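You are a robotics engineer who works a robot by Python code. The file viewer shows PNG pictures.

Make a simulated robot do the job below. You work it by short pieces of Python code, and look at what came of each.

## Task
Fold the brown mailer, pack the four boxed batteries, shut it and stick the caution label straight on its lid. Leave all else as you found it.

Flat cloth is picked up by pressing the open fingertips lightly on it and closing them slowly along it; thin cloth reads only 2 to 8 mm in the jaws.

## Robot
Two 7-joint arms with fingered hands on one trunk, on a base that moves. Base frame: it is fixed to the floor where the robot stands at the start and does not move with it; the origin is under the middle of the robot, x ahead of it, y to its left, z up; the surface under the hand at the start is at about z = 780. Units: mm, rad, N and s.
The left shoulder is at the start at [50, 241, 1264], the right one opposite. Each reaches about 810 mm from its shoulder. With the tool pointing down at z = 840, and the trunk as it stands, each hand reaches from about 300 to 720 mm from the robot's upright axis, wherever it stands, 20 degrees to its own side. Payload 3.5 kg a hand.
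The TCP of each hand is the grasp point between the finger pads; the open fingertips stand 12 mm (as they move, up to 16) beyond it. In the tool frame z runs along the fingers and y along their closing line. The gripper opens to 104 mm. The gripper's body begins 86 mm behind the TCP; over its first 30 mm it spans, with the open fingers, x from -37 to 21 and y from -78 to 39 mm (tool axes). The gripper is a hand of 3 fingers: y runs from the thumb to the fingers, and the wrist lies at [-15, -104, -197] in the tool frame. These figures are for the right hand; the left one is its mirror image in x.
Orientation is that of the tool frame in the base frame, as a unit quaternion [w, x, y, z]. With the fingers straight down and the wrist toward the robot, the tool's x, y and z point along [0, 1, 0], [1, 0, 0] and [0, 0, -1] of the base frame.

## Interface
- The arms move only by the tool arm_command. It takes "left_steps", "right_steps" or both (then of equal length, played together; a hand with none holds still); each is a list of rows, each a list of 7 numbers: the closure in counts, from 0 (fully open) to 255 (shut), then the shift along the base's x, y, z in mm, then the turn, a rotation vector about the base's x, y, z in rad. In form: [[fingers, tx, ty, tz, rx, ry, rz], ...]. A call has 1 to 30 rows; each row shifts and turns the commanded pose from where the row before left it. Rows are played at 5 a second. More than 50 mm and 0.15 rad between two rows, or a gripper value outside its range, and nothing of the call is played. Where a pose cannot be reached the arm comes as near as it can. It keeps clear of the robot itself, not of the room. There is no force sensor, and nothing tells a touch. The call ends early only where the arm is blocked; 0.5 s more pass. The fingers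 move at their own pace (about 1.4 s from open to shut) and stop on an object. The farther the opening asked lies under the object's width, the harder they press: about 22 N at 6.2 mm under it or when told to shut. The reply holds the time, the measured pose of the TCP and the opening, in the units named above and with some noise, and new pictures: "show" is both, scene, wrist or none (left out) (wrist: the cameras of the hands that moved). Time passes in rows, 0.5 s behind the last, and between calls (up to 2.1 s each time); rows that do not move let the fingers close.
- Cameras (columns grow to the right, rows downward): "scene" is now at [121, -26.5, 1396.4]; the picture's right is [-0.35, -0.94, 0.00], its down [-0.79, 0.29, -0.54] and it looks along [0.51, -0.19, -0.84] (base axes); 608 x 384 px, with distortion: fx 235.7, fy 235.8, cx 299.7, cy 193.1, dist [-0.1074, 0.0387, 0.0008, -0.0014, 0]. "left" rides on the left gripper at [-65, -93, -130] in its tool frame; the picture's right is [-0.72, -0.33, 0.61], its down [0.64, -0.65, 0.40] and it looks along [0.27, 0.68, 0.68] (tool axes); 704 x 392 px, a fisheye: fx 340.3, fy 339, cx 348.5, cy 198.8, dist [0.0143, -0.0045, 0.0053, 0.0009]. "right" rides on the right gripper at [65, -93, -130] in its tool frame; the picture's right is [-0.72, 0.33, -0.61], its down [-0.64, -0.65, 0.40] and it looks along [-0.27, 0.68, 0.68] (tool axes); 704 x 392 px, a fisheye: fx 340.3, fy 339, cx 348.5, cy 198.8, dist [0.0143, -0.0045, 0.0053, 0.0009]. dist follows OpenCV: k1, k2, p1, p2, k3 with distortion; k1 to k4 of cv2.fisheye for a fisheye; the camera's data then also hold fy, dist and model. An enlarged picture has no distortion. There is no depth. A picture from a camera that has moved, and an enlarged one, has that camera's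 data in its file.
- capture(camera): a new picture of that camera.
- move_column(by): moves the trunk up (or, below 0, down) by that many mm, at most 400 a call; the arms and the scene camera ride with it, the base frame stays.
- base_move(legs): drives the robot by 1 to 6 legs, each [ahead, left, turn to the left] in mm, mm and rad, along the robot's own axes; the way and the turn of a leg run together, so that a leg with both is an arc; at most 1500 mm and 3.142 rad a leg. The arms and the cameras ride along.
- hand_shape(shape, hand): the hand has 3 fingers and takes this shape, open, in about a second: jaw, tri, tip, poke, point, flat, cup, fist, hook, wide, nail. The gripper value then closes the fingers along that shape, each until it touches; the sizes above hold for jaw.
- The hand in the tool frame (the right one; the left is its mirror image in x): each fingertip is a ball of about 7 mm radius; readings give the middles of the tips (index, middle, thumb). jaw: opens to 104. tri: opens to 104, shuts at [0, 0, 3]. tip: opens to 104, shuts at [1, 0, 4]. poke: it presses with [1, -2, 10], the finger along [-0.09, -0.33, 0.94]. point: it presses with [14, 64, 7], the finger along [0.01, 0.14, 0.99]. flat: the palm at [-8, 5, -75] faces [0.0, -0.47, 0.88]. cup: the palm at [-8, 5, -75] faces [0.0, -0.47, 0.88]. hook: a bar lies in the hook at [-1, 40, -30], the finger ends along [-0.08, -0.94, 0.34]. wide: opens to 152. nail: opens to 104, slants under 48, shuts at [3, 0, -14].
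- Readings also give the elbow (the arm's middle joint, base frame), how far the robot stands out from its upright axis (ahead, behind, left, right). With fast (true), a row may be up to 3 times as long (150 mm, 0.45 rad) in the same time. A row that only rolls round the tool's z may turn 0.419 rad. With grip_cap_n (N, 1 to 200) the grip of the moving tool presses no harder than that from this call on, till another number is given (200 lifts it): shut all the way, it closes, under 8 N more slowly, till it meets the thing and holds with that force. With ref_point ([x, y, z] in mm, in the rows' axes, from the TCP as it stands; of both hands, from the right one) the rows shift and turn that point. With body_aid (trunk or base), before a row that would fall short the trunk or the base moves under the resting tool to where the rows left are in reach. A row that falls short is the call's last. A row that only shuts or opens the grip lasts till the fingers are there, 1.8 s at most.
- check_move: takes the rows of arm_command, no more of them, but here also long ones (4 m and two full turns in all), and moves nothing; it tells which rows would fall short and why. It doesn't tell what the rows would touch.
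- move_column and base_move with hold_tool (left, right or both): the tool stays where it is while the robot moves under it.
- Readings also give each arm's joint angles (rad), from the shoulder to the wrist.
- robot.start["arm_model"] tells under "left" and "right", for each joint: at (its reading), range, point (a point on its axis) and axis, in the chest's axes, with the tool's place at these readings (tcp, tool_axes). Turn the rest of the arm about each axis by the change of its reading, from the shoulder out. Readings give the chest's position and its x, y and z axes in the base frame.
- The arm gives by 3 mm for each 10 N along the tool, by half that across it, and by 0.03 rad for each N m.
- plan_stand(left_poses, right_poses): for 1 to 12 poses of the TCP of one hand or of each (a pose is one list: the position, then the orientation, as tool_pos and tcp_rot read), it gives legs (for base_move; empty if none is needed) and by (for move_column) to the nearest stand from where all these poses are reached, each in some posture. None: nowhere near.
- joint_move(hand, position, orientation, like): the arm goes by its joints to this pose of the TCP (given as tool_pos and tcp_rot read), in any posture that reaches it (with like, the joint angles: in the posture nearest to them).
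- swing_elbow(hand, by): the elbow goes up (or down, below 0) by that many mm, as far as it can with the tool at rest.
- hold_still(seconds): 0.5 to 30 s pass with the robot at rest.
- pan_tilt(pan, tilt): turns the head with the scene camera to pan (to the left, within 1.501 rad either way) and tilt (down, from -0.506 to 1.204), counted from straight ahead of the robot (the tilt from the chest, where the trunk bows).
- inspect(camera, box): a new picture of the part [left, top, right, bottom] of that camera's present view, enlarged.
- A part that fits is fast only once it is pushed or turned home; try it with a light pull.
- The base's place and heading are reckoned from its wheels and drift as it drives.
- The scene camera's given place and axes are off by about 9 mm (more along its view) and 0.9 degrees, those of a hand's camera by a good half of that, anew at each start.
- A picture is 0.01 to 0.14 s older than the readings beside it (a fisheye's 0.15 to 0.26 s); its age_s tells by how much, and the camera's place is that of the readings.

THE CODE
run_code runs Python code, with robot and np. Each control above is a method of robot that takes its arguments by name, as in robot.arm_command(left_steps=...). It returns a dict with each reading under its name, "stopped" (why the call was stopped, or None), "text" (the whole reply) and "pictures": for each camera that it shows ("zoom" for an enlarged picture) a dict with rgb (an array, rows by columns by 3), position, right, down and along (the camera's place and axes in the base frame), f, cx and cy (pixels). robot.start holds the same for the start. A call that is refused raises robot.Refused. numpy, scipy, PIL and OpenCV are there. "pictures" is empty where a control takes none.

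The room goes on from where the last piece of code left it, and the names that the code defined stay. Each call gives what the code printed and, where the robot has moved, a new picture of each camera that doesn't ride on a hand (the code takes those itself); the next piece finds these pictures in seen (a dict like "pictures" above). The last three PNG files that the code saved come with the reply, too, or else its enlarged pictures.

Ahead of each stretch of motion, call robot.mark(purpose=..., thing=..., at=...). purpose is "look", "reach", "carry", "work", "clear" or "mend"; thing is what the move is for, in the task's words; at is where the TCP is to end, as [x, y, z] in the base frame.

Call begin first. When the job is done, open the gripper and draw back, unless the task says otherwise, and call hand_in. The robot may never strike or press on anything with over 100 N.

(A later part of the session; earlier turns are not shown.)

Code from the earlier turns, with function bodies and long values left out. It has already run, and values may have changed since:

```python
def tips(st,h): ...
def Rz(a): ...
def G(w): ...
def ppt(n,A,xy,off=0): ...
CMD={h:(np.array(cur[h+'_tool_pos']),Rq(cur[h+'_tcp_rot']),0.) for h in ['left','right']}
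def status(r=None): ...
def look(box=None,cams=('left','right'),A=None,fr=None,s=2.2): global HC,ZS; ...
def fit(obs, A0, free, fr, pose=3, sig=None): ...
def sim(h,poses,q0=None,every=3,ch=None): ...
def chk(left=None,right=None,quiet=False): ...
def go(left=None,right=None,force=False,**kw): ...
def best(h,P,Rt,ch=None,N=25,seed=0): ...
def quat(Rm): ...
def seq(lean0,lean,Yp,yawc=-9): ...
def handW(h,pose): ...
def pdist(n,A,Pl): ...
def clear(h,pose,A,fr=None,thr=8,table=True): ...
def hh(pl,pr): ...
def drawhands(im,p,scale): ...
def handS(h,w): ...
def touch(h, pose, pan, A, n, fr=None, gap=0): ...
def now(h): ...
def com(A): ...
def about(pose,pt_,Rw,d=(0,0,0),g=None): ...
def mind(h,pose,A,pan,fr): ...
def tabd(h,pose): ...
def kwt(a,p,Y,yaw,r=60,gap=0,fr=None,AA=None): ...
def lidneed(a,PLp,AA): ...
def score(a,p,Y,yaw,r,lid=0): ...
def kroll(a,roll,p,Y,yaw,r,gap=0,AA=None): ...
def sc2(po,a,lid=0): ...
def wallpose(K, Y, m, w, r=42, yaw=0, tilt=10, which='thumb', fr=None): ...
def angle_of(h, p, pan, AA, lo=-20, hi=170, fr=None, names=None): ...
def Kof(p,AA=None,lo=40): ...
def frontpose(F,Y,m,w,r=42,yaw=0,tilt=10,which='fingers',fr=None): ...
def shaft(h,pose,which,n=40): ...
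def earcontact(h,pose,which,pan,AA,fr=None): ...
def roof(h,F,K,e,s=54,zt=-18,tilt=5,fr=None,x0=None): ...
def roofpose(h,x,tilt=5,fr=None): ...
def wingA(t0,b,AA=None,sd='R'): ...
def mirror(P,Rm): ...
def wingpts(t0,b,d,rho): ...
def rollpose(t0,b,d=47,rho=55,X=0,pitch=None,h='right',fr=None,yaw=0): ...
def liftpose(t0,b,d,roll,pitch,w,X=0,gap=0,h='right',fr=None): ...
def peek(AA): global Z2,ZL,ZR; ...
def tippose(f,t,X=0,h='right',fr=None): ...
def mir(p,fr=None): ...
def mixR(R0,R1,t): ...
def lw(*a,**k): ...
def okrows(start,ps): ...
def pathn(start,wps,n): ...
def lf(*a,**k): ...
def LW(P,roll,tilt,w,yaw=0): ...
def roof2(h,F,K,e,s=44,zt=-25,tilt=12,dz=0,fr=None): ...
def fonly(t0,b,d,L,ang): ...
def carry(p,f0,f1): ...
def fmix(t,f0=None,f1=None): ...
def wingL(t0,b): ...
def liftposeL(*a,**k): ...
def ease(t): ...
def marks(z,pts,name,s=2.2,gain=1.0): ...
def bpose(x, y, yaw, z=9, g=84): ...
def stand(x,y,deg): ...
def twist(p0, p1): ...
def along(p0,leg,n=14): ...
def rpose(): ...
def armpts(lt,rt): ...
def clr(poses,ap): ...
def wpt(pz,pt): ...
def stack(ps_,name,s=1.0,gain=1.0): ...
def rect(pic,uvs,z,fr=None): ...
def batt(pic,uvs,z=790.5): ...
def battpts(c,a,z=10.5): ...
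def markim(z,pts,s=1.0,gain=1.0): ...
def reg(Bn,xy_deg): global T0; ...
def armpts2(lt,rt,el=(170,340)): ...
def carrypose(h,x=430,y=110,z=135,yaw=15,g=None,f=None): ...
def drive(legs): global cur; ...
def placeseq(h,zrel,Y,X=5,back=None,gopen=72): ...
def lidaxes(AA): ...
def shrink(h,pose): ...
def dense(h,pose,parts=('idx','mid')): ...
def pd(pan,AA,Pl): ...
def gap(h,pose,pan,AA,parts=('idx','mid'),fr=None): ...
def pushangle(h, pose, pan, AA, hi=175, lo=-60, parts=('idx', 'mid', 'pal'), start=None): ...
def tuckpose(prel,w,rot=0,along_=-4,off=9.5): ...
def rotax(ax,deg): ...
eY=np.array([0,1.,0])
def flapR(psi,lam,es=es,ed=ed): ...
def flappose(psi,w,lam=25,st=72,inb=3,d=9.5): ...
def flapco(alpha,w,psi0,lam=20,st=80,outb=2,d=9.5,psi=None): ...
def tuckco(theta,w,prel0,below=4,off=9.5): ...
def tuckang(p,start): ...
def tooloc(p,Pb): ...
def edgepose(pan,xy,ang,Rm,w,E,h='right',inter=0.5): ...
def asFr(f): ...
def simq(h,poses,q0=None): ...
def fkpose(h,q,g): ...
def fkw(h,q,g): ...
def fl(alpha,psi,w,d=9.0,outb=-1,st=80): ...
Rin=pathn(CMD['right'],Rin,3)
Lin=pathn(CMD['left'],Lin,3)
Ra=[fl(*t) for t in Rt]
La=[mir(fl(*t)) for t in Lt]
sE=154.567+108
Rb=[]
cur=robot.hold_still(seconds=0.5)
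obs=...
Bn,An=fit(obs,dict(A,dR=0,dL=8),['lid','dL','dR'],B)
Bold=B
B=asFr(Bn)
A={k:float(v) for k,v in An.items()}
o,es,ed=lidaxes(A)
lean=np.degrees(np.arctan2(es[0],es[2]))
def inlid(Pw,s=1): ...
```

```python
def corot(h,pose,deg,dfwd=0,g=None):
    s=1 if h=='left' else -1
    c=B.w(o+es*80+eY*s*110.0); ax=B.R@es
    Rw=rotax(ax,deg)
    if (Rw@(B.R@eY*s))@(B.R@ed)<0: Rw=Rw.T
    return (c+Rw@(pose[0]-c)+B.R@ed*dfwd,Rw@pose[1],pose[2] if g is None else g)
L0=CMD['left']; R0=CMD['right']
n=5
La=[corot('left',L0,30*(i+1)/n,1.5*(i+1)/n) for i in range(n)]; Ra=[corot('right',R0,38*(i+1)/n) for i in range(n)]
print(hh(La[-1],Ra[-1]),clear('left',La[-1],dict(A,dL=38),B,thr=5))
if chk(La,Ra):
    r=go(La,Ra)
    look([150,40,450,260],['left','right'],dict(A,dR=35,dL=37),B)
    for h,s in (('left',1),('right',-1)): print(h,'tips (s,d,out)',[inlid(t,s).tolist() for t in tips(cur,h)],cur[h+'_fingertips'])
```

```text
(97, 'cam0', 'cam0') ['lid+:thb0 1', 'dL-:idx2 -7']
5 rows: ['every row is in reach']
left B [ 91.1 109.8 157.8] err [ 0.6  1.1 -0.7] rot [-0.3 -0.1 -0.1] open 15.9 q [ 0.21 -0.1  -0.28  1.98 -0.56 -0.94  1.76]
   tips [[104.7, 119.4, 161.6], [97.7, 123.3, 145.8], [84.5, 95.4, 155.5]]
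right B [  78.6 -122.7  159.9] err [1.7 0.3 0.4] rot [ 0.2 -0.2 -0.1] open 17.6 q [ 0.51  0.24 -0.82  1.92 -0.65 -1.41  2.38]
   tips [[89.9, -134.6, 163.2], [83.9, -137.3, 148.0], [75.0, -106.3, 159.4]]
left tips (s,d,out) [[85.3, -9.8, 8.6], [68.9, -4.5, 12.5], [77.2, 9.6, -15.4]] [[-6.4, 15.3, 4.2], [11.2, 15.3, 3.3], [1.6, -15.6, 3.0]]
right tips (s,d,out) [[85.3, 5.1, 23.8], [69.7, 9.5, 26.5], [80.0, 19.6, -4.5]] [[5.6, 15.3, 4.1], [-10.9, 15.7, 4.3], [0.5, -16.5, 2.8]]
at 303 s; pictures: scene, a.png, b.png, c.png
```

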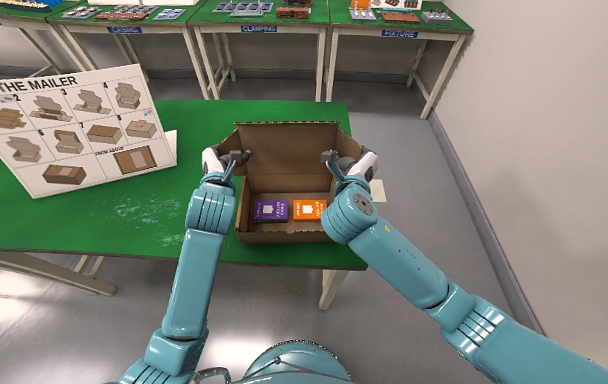

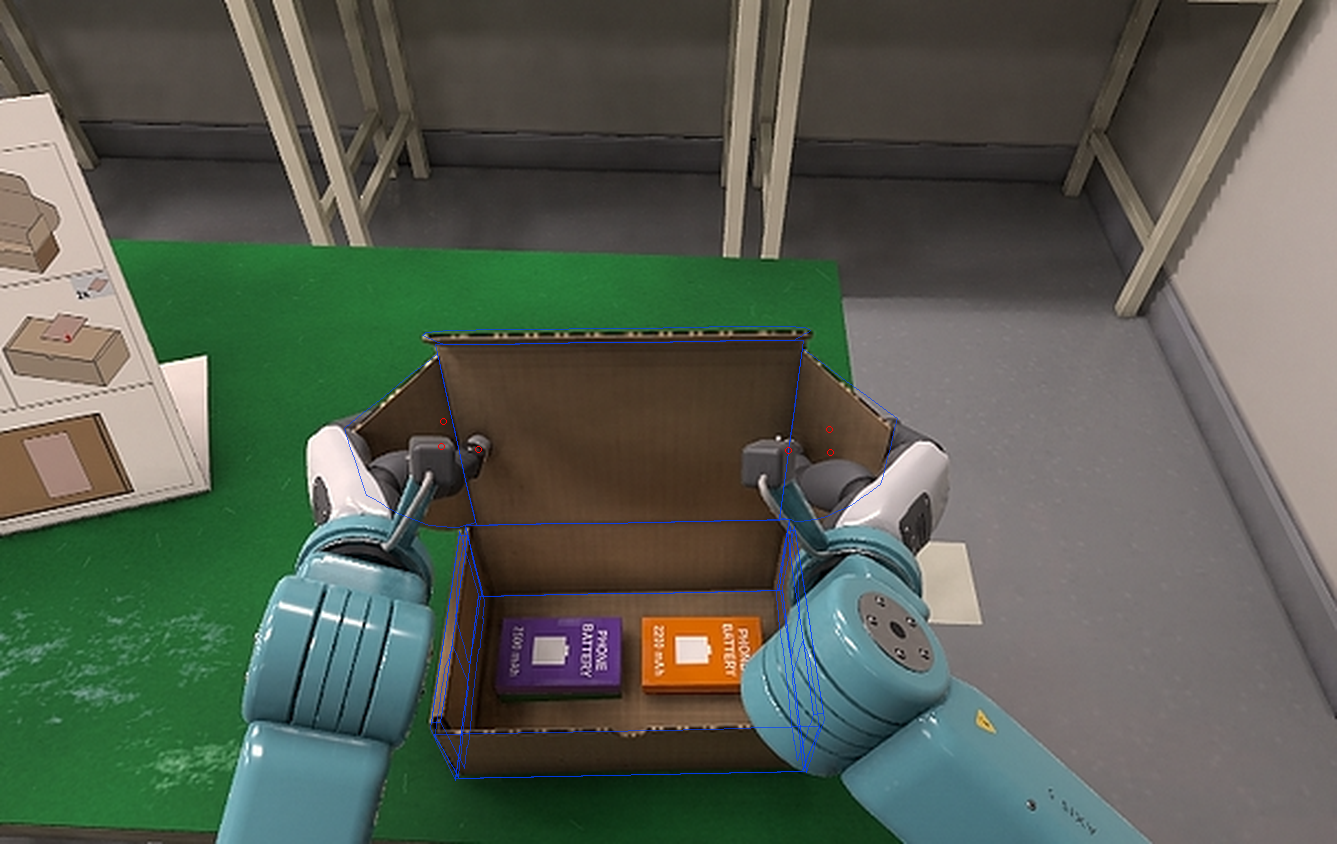

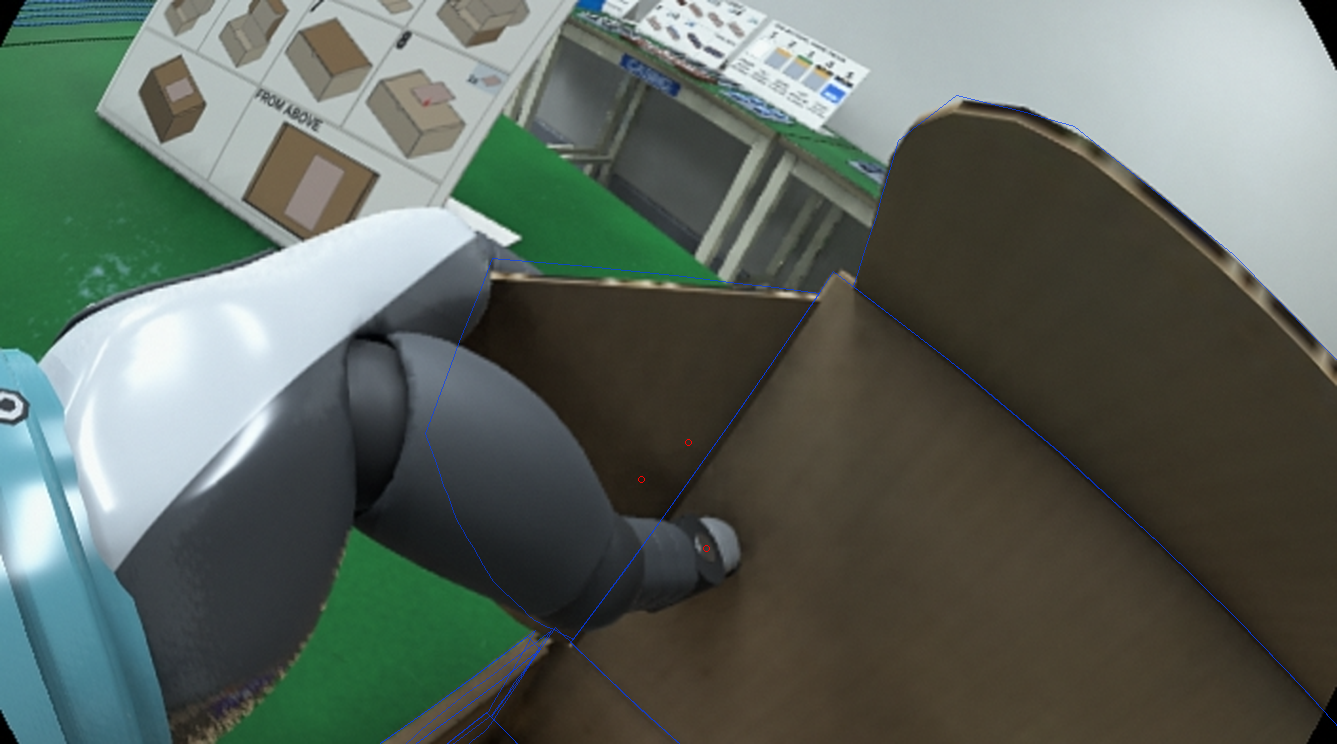

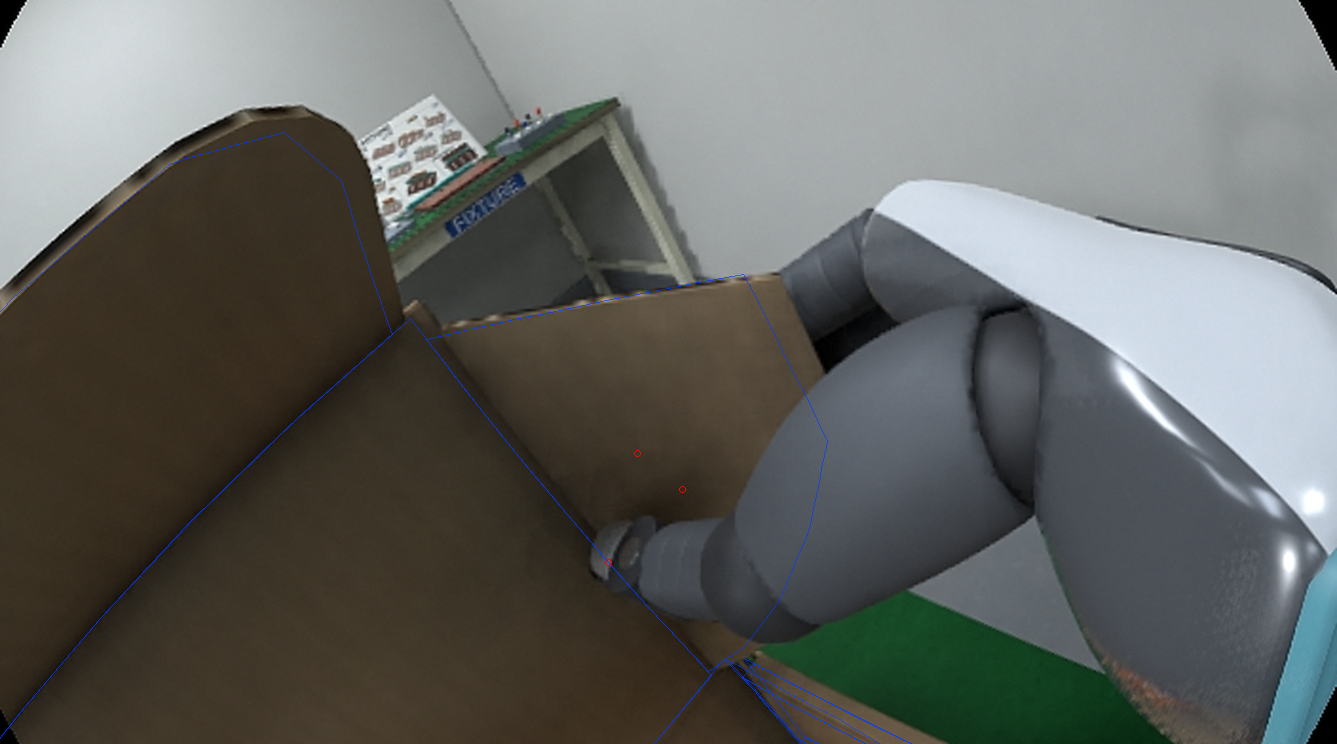

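```python
obs=[(ZS,2.2,'F',(-154.07,118.29),(434,732)),(ZS,2.2,'K',(154.57,118.29),(466,525)),
     (ZS,2.2,'dL',(272.85,177.9),(351,433)),(ZS,2.2,'dR',(272.85,-177.9),(891,424)),(ZS,2.2,'tuck',(375.73,84.5),(449,335)),(ZS,2.2,'tuck',(375.73,-84.5),(783,331)),
     (HC['left'],1.9,'lid',(303.17,109),(841,270)),(HC['left'],1.9,'dL',(272.85,177.9),(490,276)),(HC['left'],1.9,'dL',(297.2,110.83),(819,297)),
     (HC['right'],1.9,'lid',(303.17,-109),(415,301)),(HC['right'],1.9,'dR',(272.85,-177.9),(778,273)),(HC['right'],1.9,'dR',(297.2,-110.83),(441,326))]
Bn,An=fit(obs,dict(A,dR=38,dL=38),['lid','dL','dR'],B)
B=asFr(Bn); A={k:float(v) for k,v in An.items()}
o,es,ed=lidaxes(A); lean=np.degrees(np.arctan2(es[0],es[2])); flapR.__defaults__=(es,ed)
seqs={}
for h,pan,sy in (('left','dL',1),('right','dR',-1)):
    pc=CMD[h]; Ef=tooloc(pc,ppt(pan,A,(sE,sy*177.9))); g0=gap(h,pc,pan,A); print(h,Ef,g0)
    Rm=B.R.T@pc[1]; seq=[]
    for k,(al,w) in enumerate(((48,30),(57,46),(66,62),(73,78),(78,92))):
        Rk=B.R.T@corot(h,pc,(k+1)*0.8 if h=='left' else -(k+1)*0.6)[1]
        p,y,n_=edgepose(pan,(sE,sy*177.9),al,Rk,w,Ef+[0,5,0],h=h,inter=-g0[0]-0.5); seq.append(p)
        print('  ',al,round(y,1),n_,np.round(B.l(p[0])),clear(h,p,dict(A,**{pan:al}),B,thr=10))
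    seqs[h]=seq
print([hh(a_,b_) for a_,b_ in zip(seqs['left'],seqs['right'])]); chk(seqs['left'],seqs['right'])
```

```text
res [0.6 1.5 0.6 3.2 2.8 3.  3.6 0.6 1.2 6.5 5.2 4.6]
pose in T [  29.3 -180.5    0. ] yaw 2.4 pitch,roll [0. 0.] {'F': 86.5, 'K': 83.6, 'lid': 1.4, 'dR': 36.0, 'eFR': 90.0, 'eFL': 90.0, 'eKR': 90.0, 'oR': 90.0, 'tR': 90.0, 'iR': 90.0, 'eKL': 90.0, 'oL': 90.0, 'tL': 90.0, 'iL': 90.0, 'dL': 40.7, 'tuck': 52.9}
left [ -4.6083  25.1047 -66.2295] (-7.453390509707358, 'idx2')
   48 25.1 idx2 [ 83. 104. 159.] ['lid-:idx0 3', 'dL-:idxE -5']
   57 25.4 idx2 [ 78.  96. 159.] ['lid-:idx0 1', 'dL-:idx2 -5']
   66 25.6 idx2 [ 73.  87. 160.] ['lid-:idx0 -1', 'dL-:idx2 -6']
   73 26.1 idx2 [ 71.  79. 160.] ['lid-:idx0 -0', 'dL-:idx2 -6']
   78 26.4 idx2 [ 70.  74. 160.] ['lid-:idx0 1', 'dL-:idx2 -6']
right [ 11.7079  30.4003 -45.6968] (-8.987937469246031, 'idx2')
   48 31.2 idx2 [  68. -113.  160.] ['dR-:idx2 -10']
   57 32.9 idx2 [  62. -103.  161.] ['dR-:idx2 -10']
   66 34.9 idx2 [ 56. -92. 161.] ['dR-:idx2 -10']
   73 36.7 idx2 [ 53. -83. 162.] ['dR-:idx2 -10']
   78 38.7 idx2 [ 52. -76. 162.] ['dR-:idx2 -10']
[(78, 'cam0', 'cam0'), (57, 'cam0', 'cam0'), (34, 'cam0', 'cam0'), (14, 'cam0', 'cam0'), (-2, 'cam0', 'cam0')]
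5 rows: ['every row is in reach']
at 303 s; pictures: scene
```

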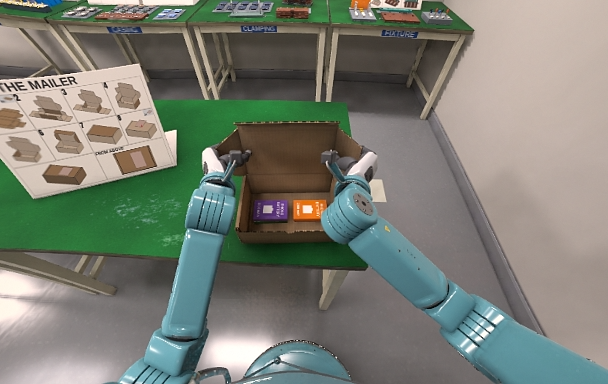

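```python
seqs={}
for h,pan,sy,tab in (('left','dL',1,((48,32),(55,48),(61,64),(66,80))),('right','dR',-1,((45,32),(54,46),(62,60),(68,74)))):
    pc=CMD[h]; Ef=tooloc(pc,ppt(pan,A,(sE,sy*177.9))); g0=gap(h,pc,pan,A); seq=[]
    for k,(al,w) in enumerate(tab):
        Rk=B.R.T@corot(h,pc,(k+1)*0.7 if h=='left' else -(k+1)*1.2)[1]
        p,y,n_=edgepose(pan,(sE,sy*177.9),al,Rk,w,Ef+[0,5,(k+1)*0.8 if h=='left' else 0],h=h,inter=-g0[0]-1.0); seq.append(p)
        print('  ',al,round(y,1),n_,np.round(B.l(p[0])),clear(h,p,dict(A,**{pan:al}),B,thr=10))
    seqs[h]=seq
print([hh(a_,b_) for a_,b_ in zip(seqs['left'],seqs['right'])])
if chk(seqs['left'],seqs['right']):
    r=go(seqs['left'],seqs['right'])
    look([150,40,450,260],['left','right'],dict(A,dR=68,dL=66),B)
    for h,s in (('left',1),('right',-1)): print(h,'tips (s,d,out)',[inlid(t,s).tolist() for t in tips(cur,h)],cur[h+'_fingertips'])
```

```text
48 24.9 idx2 [ 83. 104. 159.] ['lid-:idx0 4', 'dL-:idx2 -5']
   55 25.9 idx2 [ 77.  98. 160.] ['lid-:idx0 4', 'dL-:idx2 -6']
   61 26.6 idx2 [ 73.  92. 161.] ['lid-:idx0 5', 'dL-:idx2 -6']
   66 27.1 idx2 [ 70.  87. 161.] ['lid-:idx0 8', 'dL-:idx2 -6']
   45 30.9 idx2 [  71. -116.  160.] ['dR-:idx2 -9']
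   54 32.4 idx2 [  65. -107.  161.] ['dR-:idx2 -9']
   62 34.2 idx2 [ 60. -98. 161.] ['dR-:idx2 -9']
   68 35.7 idx2 [ 57. -91. 161.] ['dR-:idx2 -9']
[(80, 'cam0', 'cam0'), (60, 'cam0', 'cam0'), (40, 'cam0', 'cam0'), (23, 'cam0', 'cam0')]
4 rows: ['every row is in reach']
left B [ 70.1  87.1 160.4] err [-0.3 -0.3 -0.7] rot [ 0.1 -0.1 -0.2] open 78.3 q [ 0.2  -0.08 -0.43  2.   -0.72 -1.04  1.93]
   tips [[100.2, 133.6, 164.2], [91.5, 131.2, 148.8], [51.0, 45.8, 160.4]]
right B [ 58.9 -90.3 161.5] err [1.4 0.4 0.3] rot [ 0.3 -0.   0.1] open 75.7 q [ 0.5   0.1  -0.89  1.88 -0.8  -1.54  2.4 ]
   tips [[78.8, -138.0, 163.9], [72.5, -135.9, 149.5], [47.9, -47.7, 160.8]]
left tips (s,d,out) [[87.3, -6.5, 22.7], [71.3, 0.9, 20.4], [79.3, 42.2, -65.0]] [[-6.0, 55.2, 2.0], [10.8, 49.2, 2.3], [-0.6, -45.3, 3.0]]
right tips (s,d,out) [[85.2, 14.9, 27.2], [70.3, 19.9, 25.1], [79.4, 45.4, -63.2]] [[4.1, 51.6, 2.5], [-11.2, 47.7, 3.6], [0.3, -43.9, 3.0]]
at 305 s; pictures: scene, a.png, b.png, c.png
```

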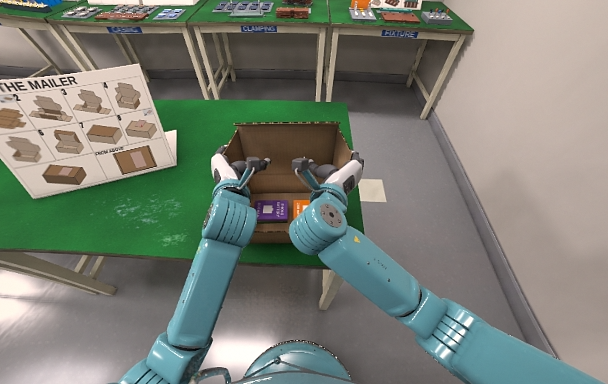

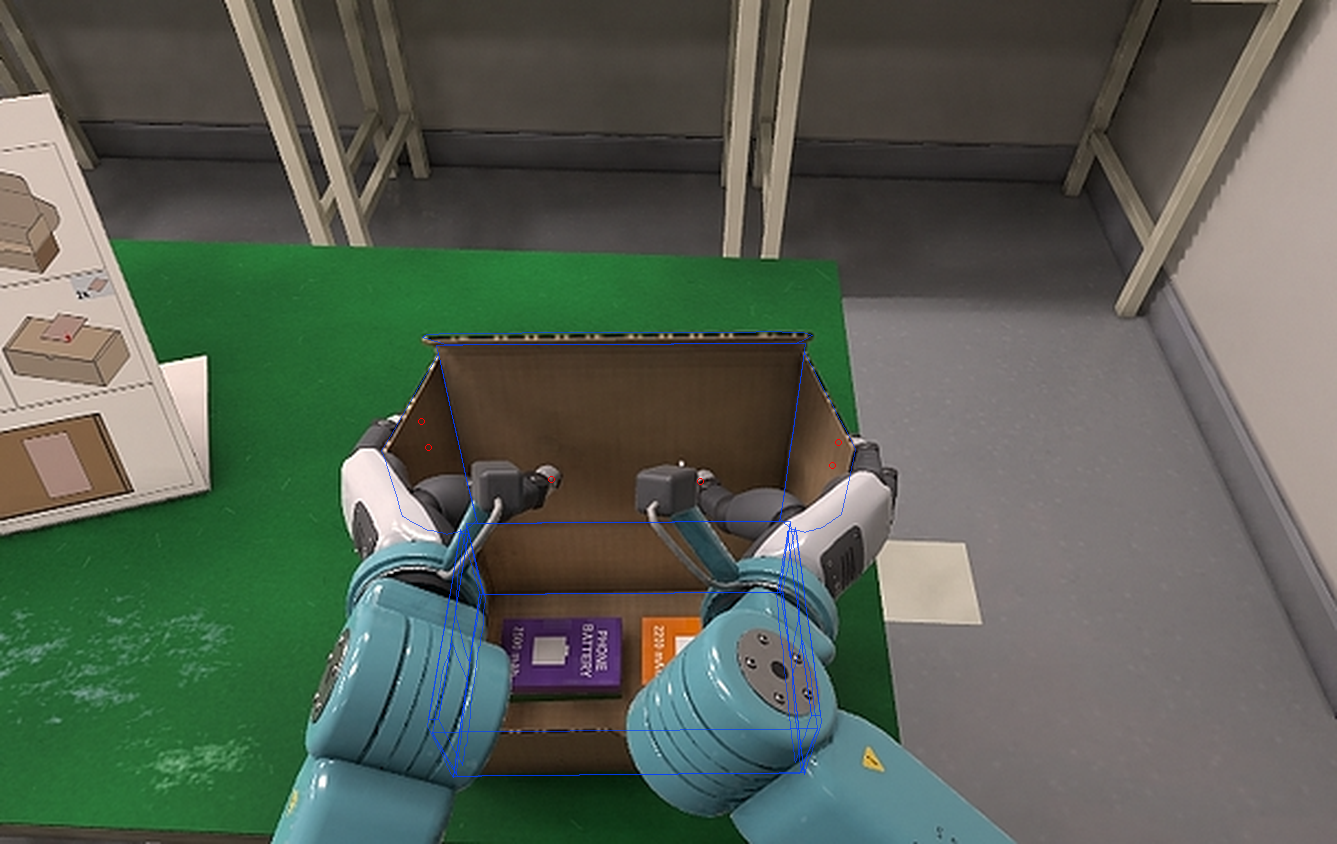

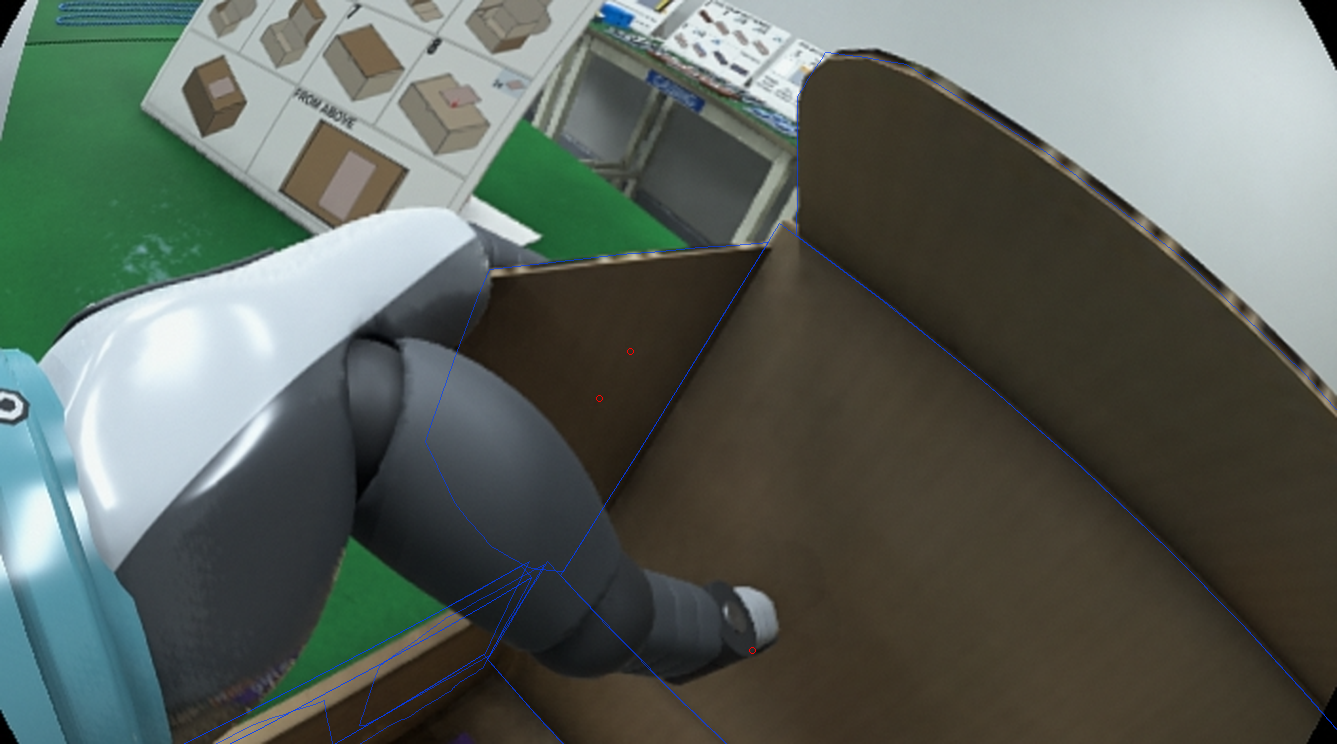

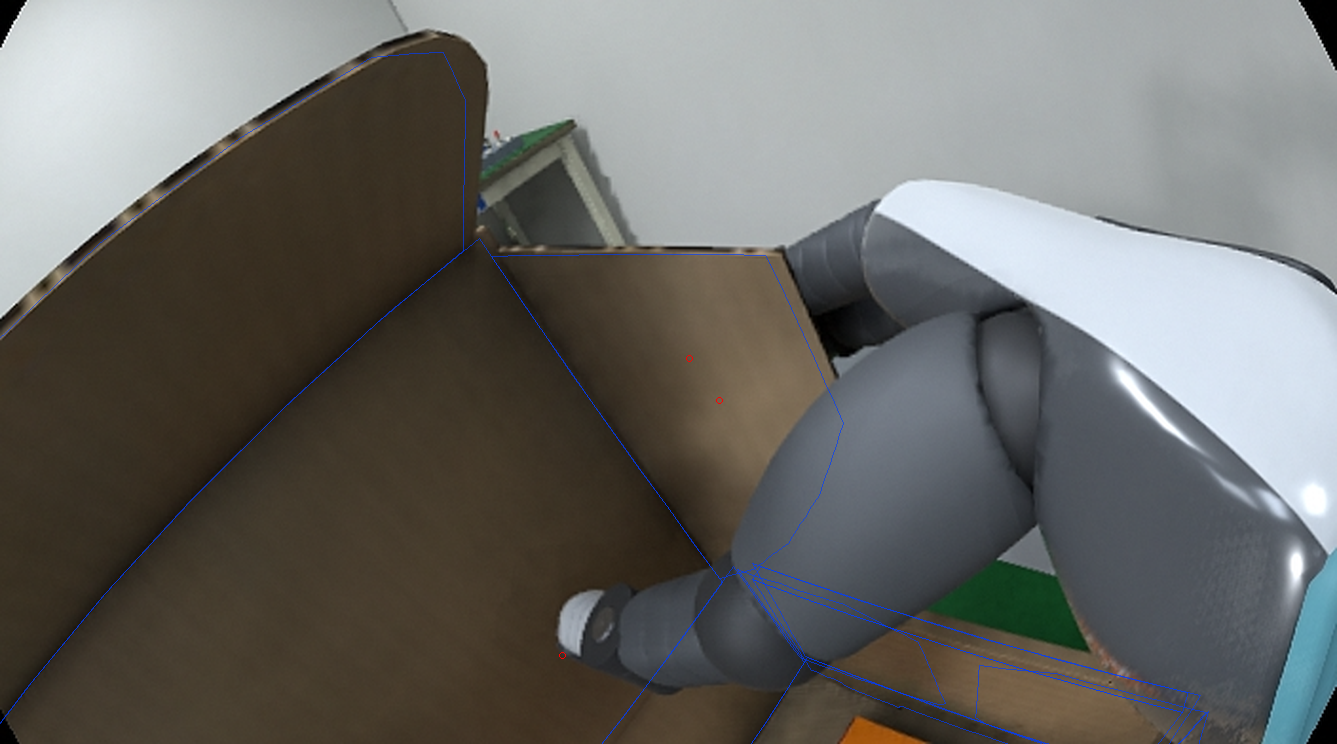

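```python
def triR(psi,lam=15,el=-10):
    # right hand: z inward, y toward the back; closing line tipped by el (thumb lower), leaned by lam, yawed by psi (world-vertical)
    ez=np.array([0,0,1.]); R0=flapR(0,lam,es=ez,ed=np.array([-1.,0,0]))
    R1=rotax(eY,el)@R0
    if (R1[2,1]>0)!=(el<0): R1=rotax(eY,-el)@R0
    Rz_=Rz(-psi)
    return Rz_@R1
print(np.round(triR(0),2), np.round(triR(20),2))
def WB(P,Rm,w): return (B.w(P),B.R@Rm,G(w))
def trans(h):
    m=(lambda p:p) if h=='right' else mir
    pc=m(CMD[h]); Pc=B.l(pc[0]); Rc=B.R.T@pc[1]
    p1=WB(Pc+[10,-30,0],mixR(Rc,triR(0),0.08),82)
    p2=WB([56,-170,162],mixR(Rc,triR(0),0.42),70)
    p3=WB([60,-203,165],mixR(Rc,triR(0),0.85),50)
    p4=WB([86,-200,170],triR(-8),34)
    return [m(q) for q in pathn(pc,[p1],2)+pathn(p1,[p2,p3,p4],9)]
TL=trans('left'); TR=trans('right'); print(len(TL),len(TR))
for al in (25,40):
    print([clear('right',q,dict(A,dR=al,dL=al),B,thr=6) for q in TR[1:]]); print([clear('left',q,dict(A,dR=al,dL=al),B,thr=6) for q in TL[1:]])
sim('left',TL,every=2); sim('right',TR,every=2); chk(TL,TR)
```

```text
[[-0.17  0.98  0.04]
 [ 0.26  0.    0.97]
 [ 0.95  0.17 -0.25]] [[-0.07  0.93  0.37]
 [ 0.3  -0.34  0.89]
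 [ 0.95  0.17 -0.25]]
11 11
[['dR-:idx1 -9'], ['dR-:idx1 6'], [], [], [], [], [], [], [], []]
[['dL-:idx2 -9'], [], [], [], [], [], [], [], [], []]
[['dR-:idx2 -1'], [], [], [], [], [], [], [], [], []]
[['dL-:idx2 0'], [], [], [], [], [], [], [], [], []]
0 [ 0.21 -0.01 -0.39  2.03 -0.62 -1.02  1.9 ] err 0.000 reach 356
2 [ 0.17  0.23 -0.31  2.1  -0.28 -0.87  1.83] err 0.000 reach 339
4 [ 0.14  0.59 -0.28  2.06  0.13 -0.55  1.79] err 0.000 reach 347
6 [ 0.33  0.96 -0.54  1.87  0.51 -0.11  1.73] err 0.000 reach 391
8 [ 0.94  1.13 -1.31  1.61  0.51  0.38  1.94] err 0.000 reach 443
10 [ 1.23  0.94 -1.59  1.19  0.24  0.79  2.26] err 0.000 reach 512
0 [ 0.49  0.18 -0.87  1.93 -0.74 -1.48  2.39] err 0.000 reach 378
2 [ 0.44  0.43 -0.8   2.06 -0.55 -1.23  2.39] err 0.000 reach 349
4 [ 0.41  0.74 -0.74  2.08 -0.36 -0.79  2.45] err 0.000 reach 344
6 [ 0.46  0.92 -0.74  1.92 -0.25 -0.27  2.48] err 0.001 reach 381
8 [ 0.66  0.98 -0.89  1.66 -0.2   0.22  2.49] err 0.000 reach 434
10 [ 0.96  0.83 -1.09  1.21 -0.28  0.73  2.56] err 0.001 reach 510
11 rows: ['every row is in reach']
at 305 s; pictures: scene
```

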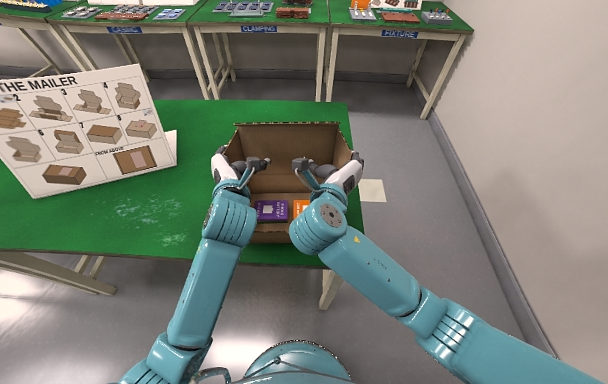

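```python
def trans(h,l2,l3,l4,el=-6):
    m=(lambda p:p) if h=='right' else mir
    pc=m(CMD[h]); Pc=B.l(pc[0]); Rc=B.R.T@pc[1]
    p1=WB(Pc+[10,-32,3],mixR(Rc,triR(55,l2,0),0.5),84)
    p2=WB([56,-172,168],triR(36,l2,0),70)
    p3=WB([60,-203,170],triR(10,l3,el/2),50)
    p4=WB([84,-200,172],triR(-5,l4,el),34)
    return [m(q) for q in pathn(pc,[p1],2)+pathn(p1,[p2,p3,p4],9)]
for ls in ((35,35,28),(42,40,30),(48,45,35)):
    TL=trans('left',*ls); TR=trans('right',*ls)
    for h,T_ in (('left',TL),('right',TR)):
        qs=simq(h,T_); print(ls,h,len(T_),'max j6',round(max(q[0][5] for q in qs),2),np.round(qs[-1][0],2),[clear(h,q,dict(A,dR=32,dL=34),B,thr=5) for q in T_[1:4]])
```

```text
(35, 35, 28) left 11 max j6 -0.64 [ 0.61  0.76 -0.37  1.46  1.84 -0.84  0.1 ] [['dL-:idx2 -3'], [], []]
(35, 35, 28) right 11 max j6 -0.29 [ 0.91  0.9  -0.94  1.47  2.22 -0.55 -0.03] [['dR-:idx2 -2'], [], []]
(42, 40, 30) left 11 max j6 -0.88 [ 0.57  0.65 -0.2   1.48  1.64 -0.97  0.16] [['dL-:idx2 -2'], [], []]
(42, 40, 30) right 11 max j6 -0.45 [ 0.82  0.86 -0.78  1.49  1.99 -0.61  0.11] [['dR+:idx2 -4'], [], []]
(48, 45, 35) left 11 max j6 -1.04 [ 0.56  0.57 -0.1   1.54  1.44 -1.07  0.22] [['dL-:idx2 -0'], [], []]
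(48, 45, 35) right 11 max j6 -0.63 [ 0.78  0.83 -0.67  1.54  1.74 -0.68  0.27] [['dR+:idx2 -5'], [], []]
at 305 s; pictures: none, as the robot has not moved
```

```python
TL=trans('left',40,37,27); TR=trans('right',46,43,31)
for h,T_ in (('left',TL),('right',TR)):
    qs=simq(h,T_); print(h,len(T_),'max j6',round(max(q[0][5] for q in qs),2),np.round(qs[-1][0],2),[clear(h,q,dict(A,dR=32,dL=34),B,thr=5) for q in T_[1:]])
print(min(hh(a_,b_)[0] for a_,b_ in zip(TL,TR)))
if chk(TL,TR):
    robot.mark(purpose='reach',thing='outer faces of the dust flaps',at=[float(v) for v in TR[-1][0]])
    r=go(TL,TR)
    look([150,40,450,260],['left','right'],dict(A,dR=33,dL=34),B)
```

```text
left 11 max j6 -0.79 [ 0.57  0.67 -0.24  1.45  1.74 -0.93  0.11] [['dL-:idx2 -2'], [], [], [], [], [], [], [], [], []]
right 11 max j6 -0.55 [ 0.78  0.83 -0.69  1.5   1.88 -0.66  0.16] [['dR+:idx2 -5'], [], [], [], [], [], [], [], [], []]
58
11 rows: ['every row is in reach']
left B [ 84.5 199.8 173.2] err [ 0.5 -0.2  1.2] rot [-0.1  0.   0.1] open 37.2 q [ 0.61  0.75 -0.36  1.44  1.86 -0.85  0.09]
   tips [[108.0, 191.6, 179.5], [110.9, 198.8, 164.3], [59.1, 199.3, 168.8]]
right B [  83.  -199.5  171.2] err [-1.   0.5 -0.8] rot [-0.1 -0.1 -0.2] open 35.2 q [ 0.75  0.8  -0.63  1.5   1.83 -0.69  0.19]
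   tips [[105.0, -192.2, 178.2], [108.7, -200.2, 163.0], [59.9, -200.1, 166.6]]
at 308 s; pictures: scene, a.png, b.png, c.png
```

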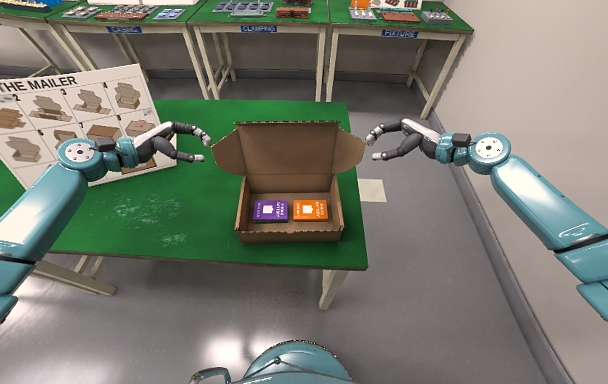

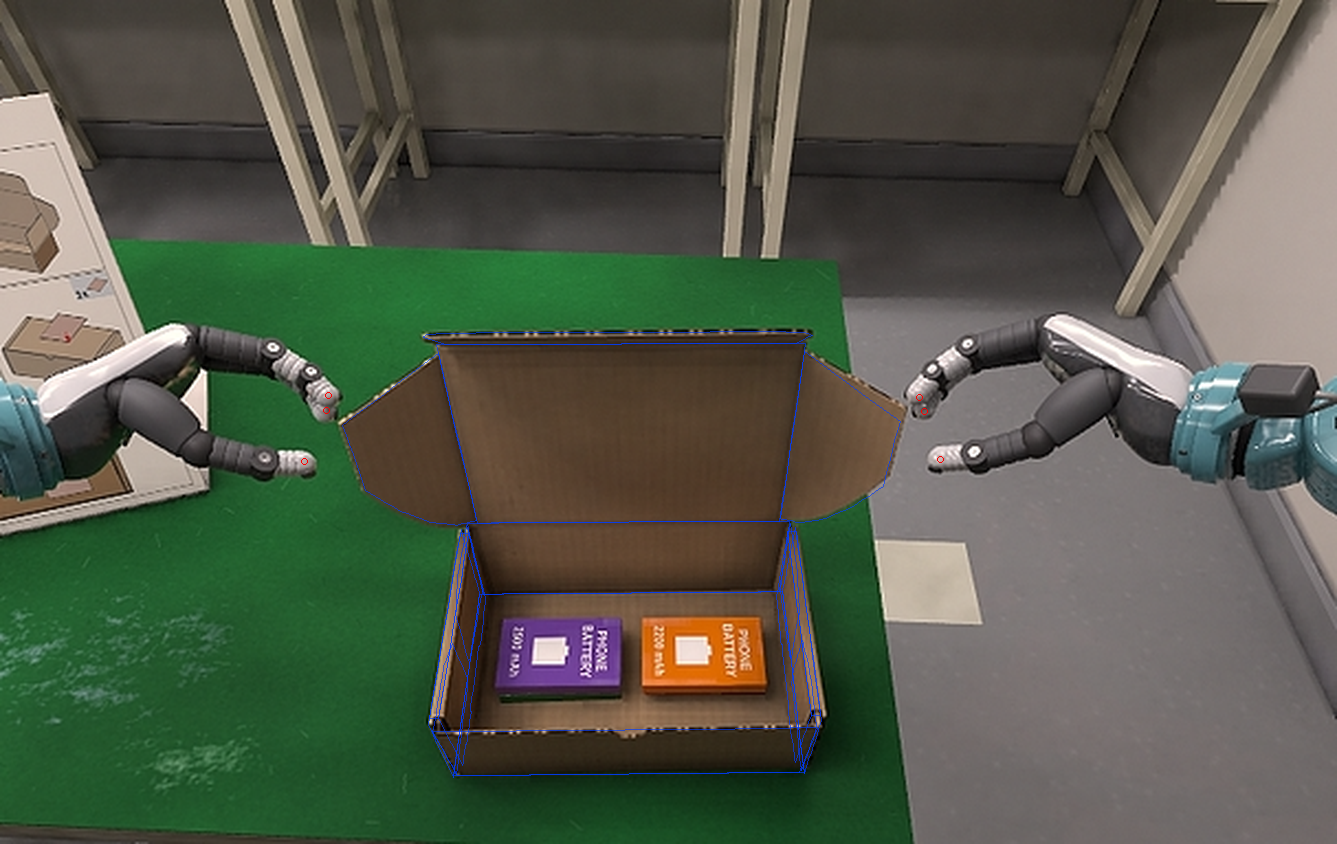

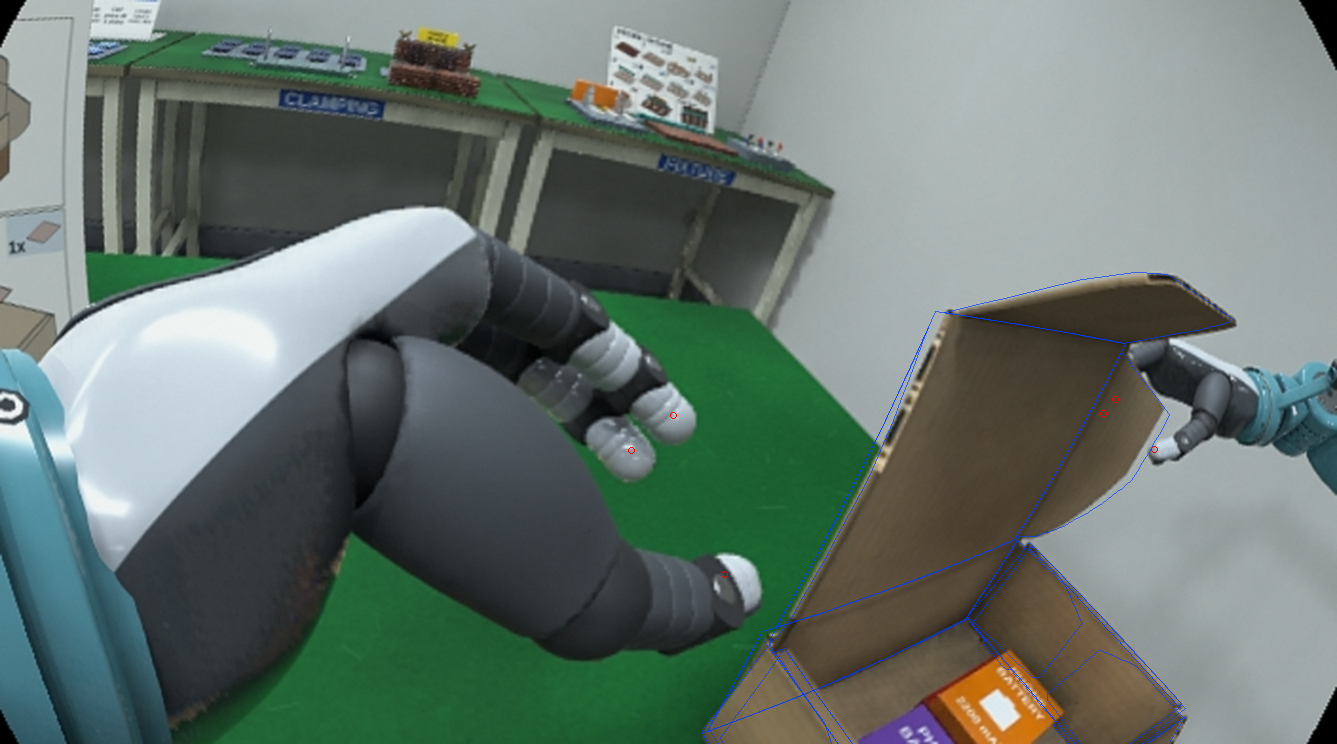

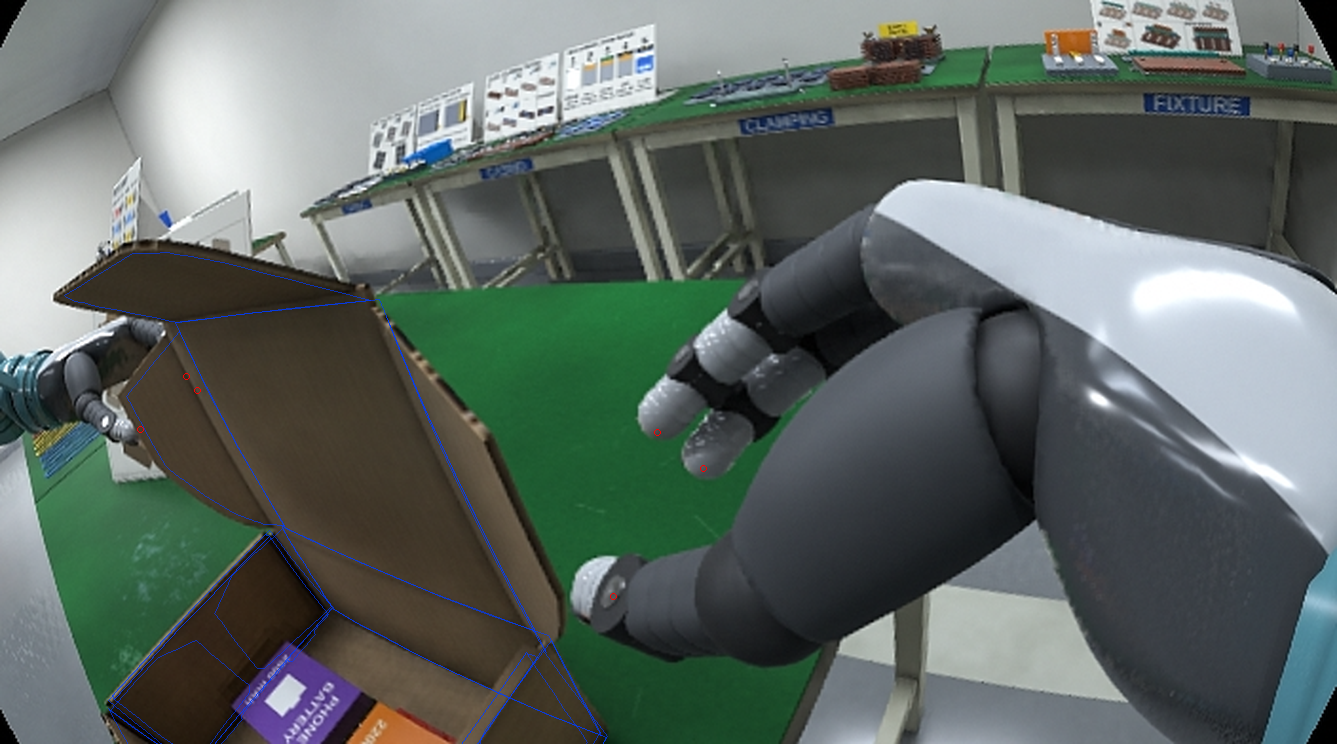

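```python
obs=[(ZS,2.2,'F',(-154.07,118.29),(434,732)),(ZS,2.2,'K',(154.57,118.29),(466,525)),(ZS,2.2,'base',(-77.5,-119),(807,770)),
     (ZS,2.2,'dL',(272.85,177.9),(340,422)),(ZS,2.2,'dR',(272.85,-177.9),(906,406)),(ZS,2.2,'tuck',(375.73,84.5),(449,334)),(ZS,2.2,'tuck',(375.73,-84.5),(783,331)),
     (HC['left'],1.9,'lid',(303.17,109),(949,312)),(HC['left'],1.9,'dL',(272.85,177.9),(879,468)),(HC['left'],1.9,'dR',(272.85,-177.9),(1163,410)),(HC['left'],1.9,'F',(-154.07,-118.29),(1184,717)),
     (HC['right'],1.9,'lid',(303.17,-109),(368,288)),(HC['right'],1.9,'dR',(272.85,-177.9),(488,436)),(HC['right'],1.9,'dR',(220.67,-177.9),(563,600)),(HC['right'],1.9,'dL',(272.85,177.9),(121,394)),(HC['right'],1.9,'F',(-154.07,118.29),(103,716))]
Bn,An=fit(obs,dict(A,dR=24,dL=33),['lid','K','dL','dR','tuck'],B)
Bold=B; B=asFr(Bn); A={k:float(v) for k,v in An.items()}
o,es,ed=lidaxes(A); lean=np.degrees(np.arctan2(es[0],es[2])); flapR.__defaults__=(es,ed); print(lean,o,Bold.l(B.o))
look([150,40,450,260],['left','right'],A,B)
```

```text
res [2.1 3.4 4.3 3.  4.4 2.4 2.7 3.6 3.8 3.5 0.6 6.3 5.1 2.1 5.5 4.4]
pose in T [  28.7 -180.9    0. ] yaw 2.9 pitch,roll [0. 0.] {'F': 86.5, 'K': 86.3, 'lid': -2.2, 'dR': 22.6, 'eFR': 90.0, 'eFL': 90.0, 'eKR': 90.0, 'oR': 90.0, 'tR': 90.0, 'iR': 90.0, 'eKL': 90.0, 'oL': 90.0, 'tL': 90.0, 'iL': 90.0, 'dL': 29.9, 'tuck': 52.6}
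5.89648501870293 [82.5205  0.     78.0733] [-0.6754 -0.3539  0.    ]
at 308 s; pictures: a.png, b.png, c.png
```

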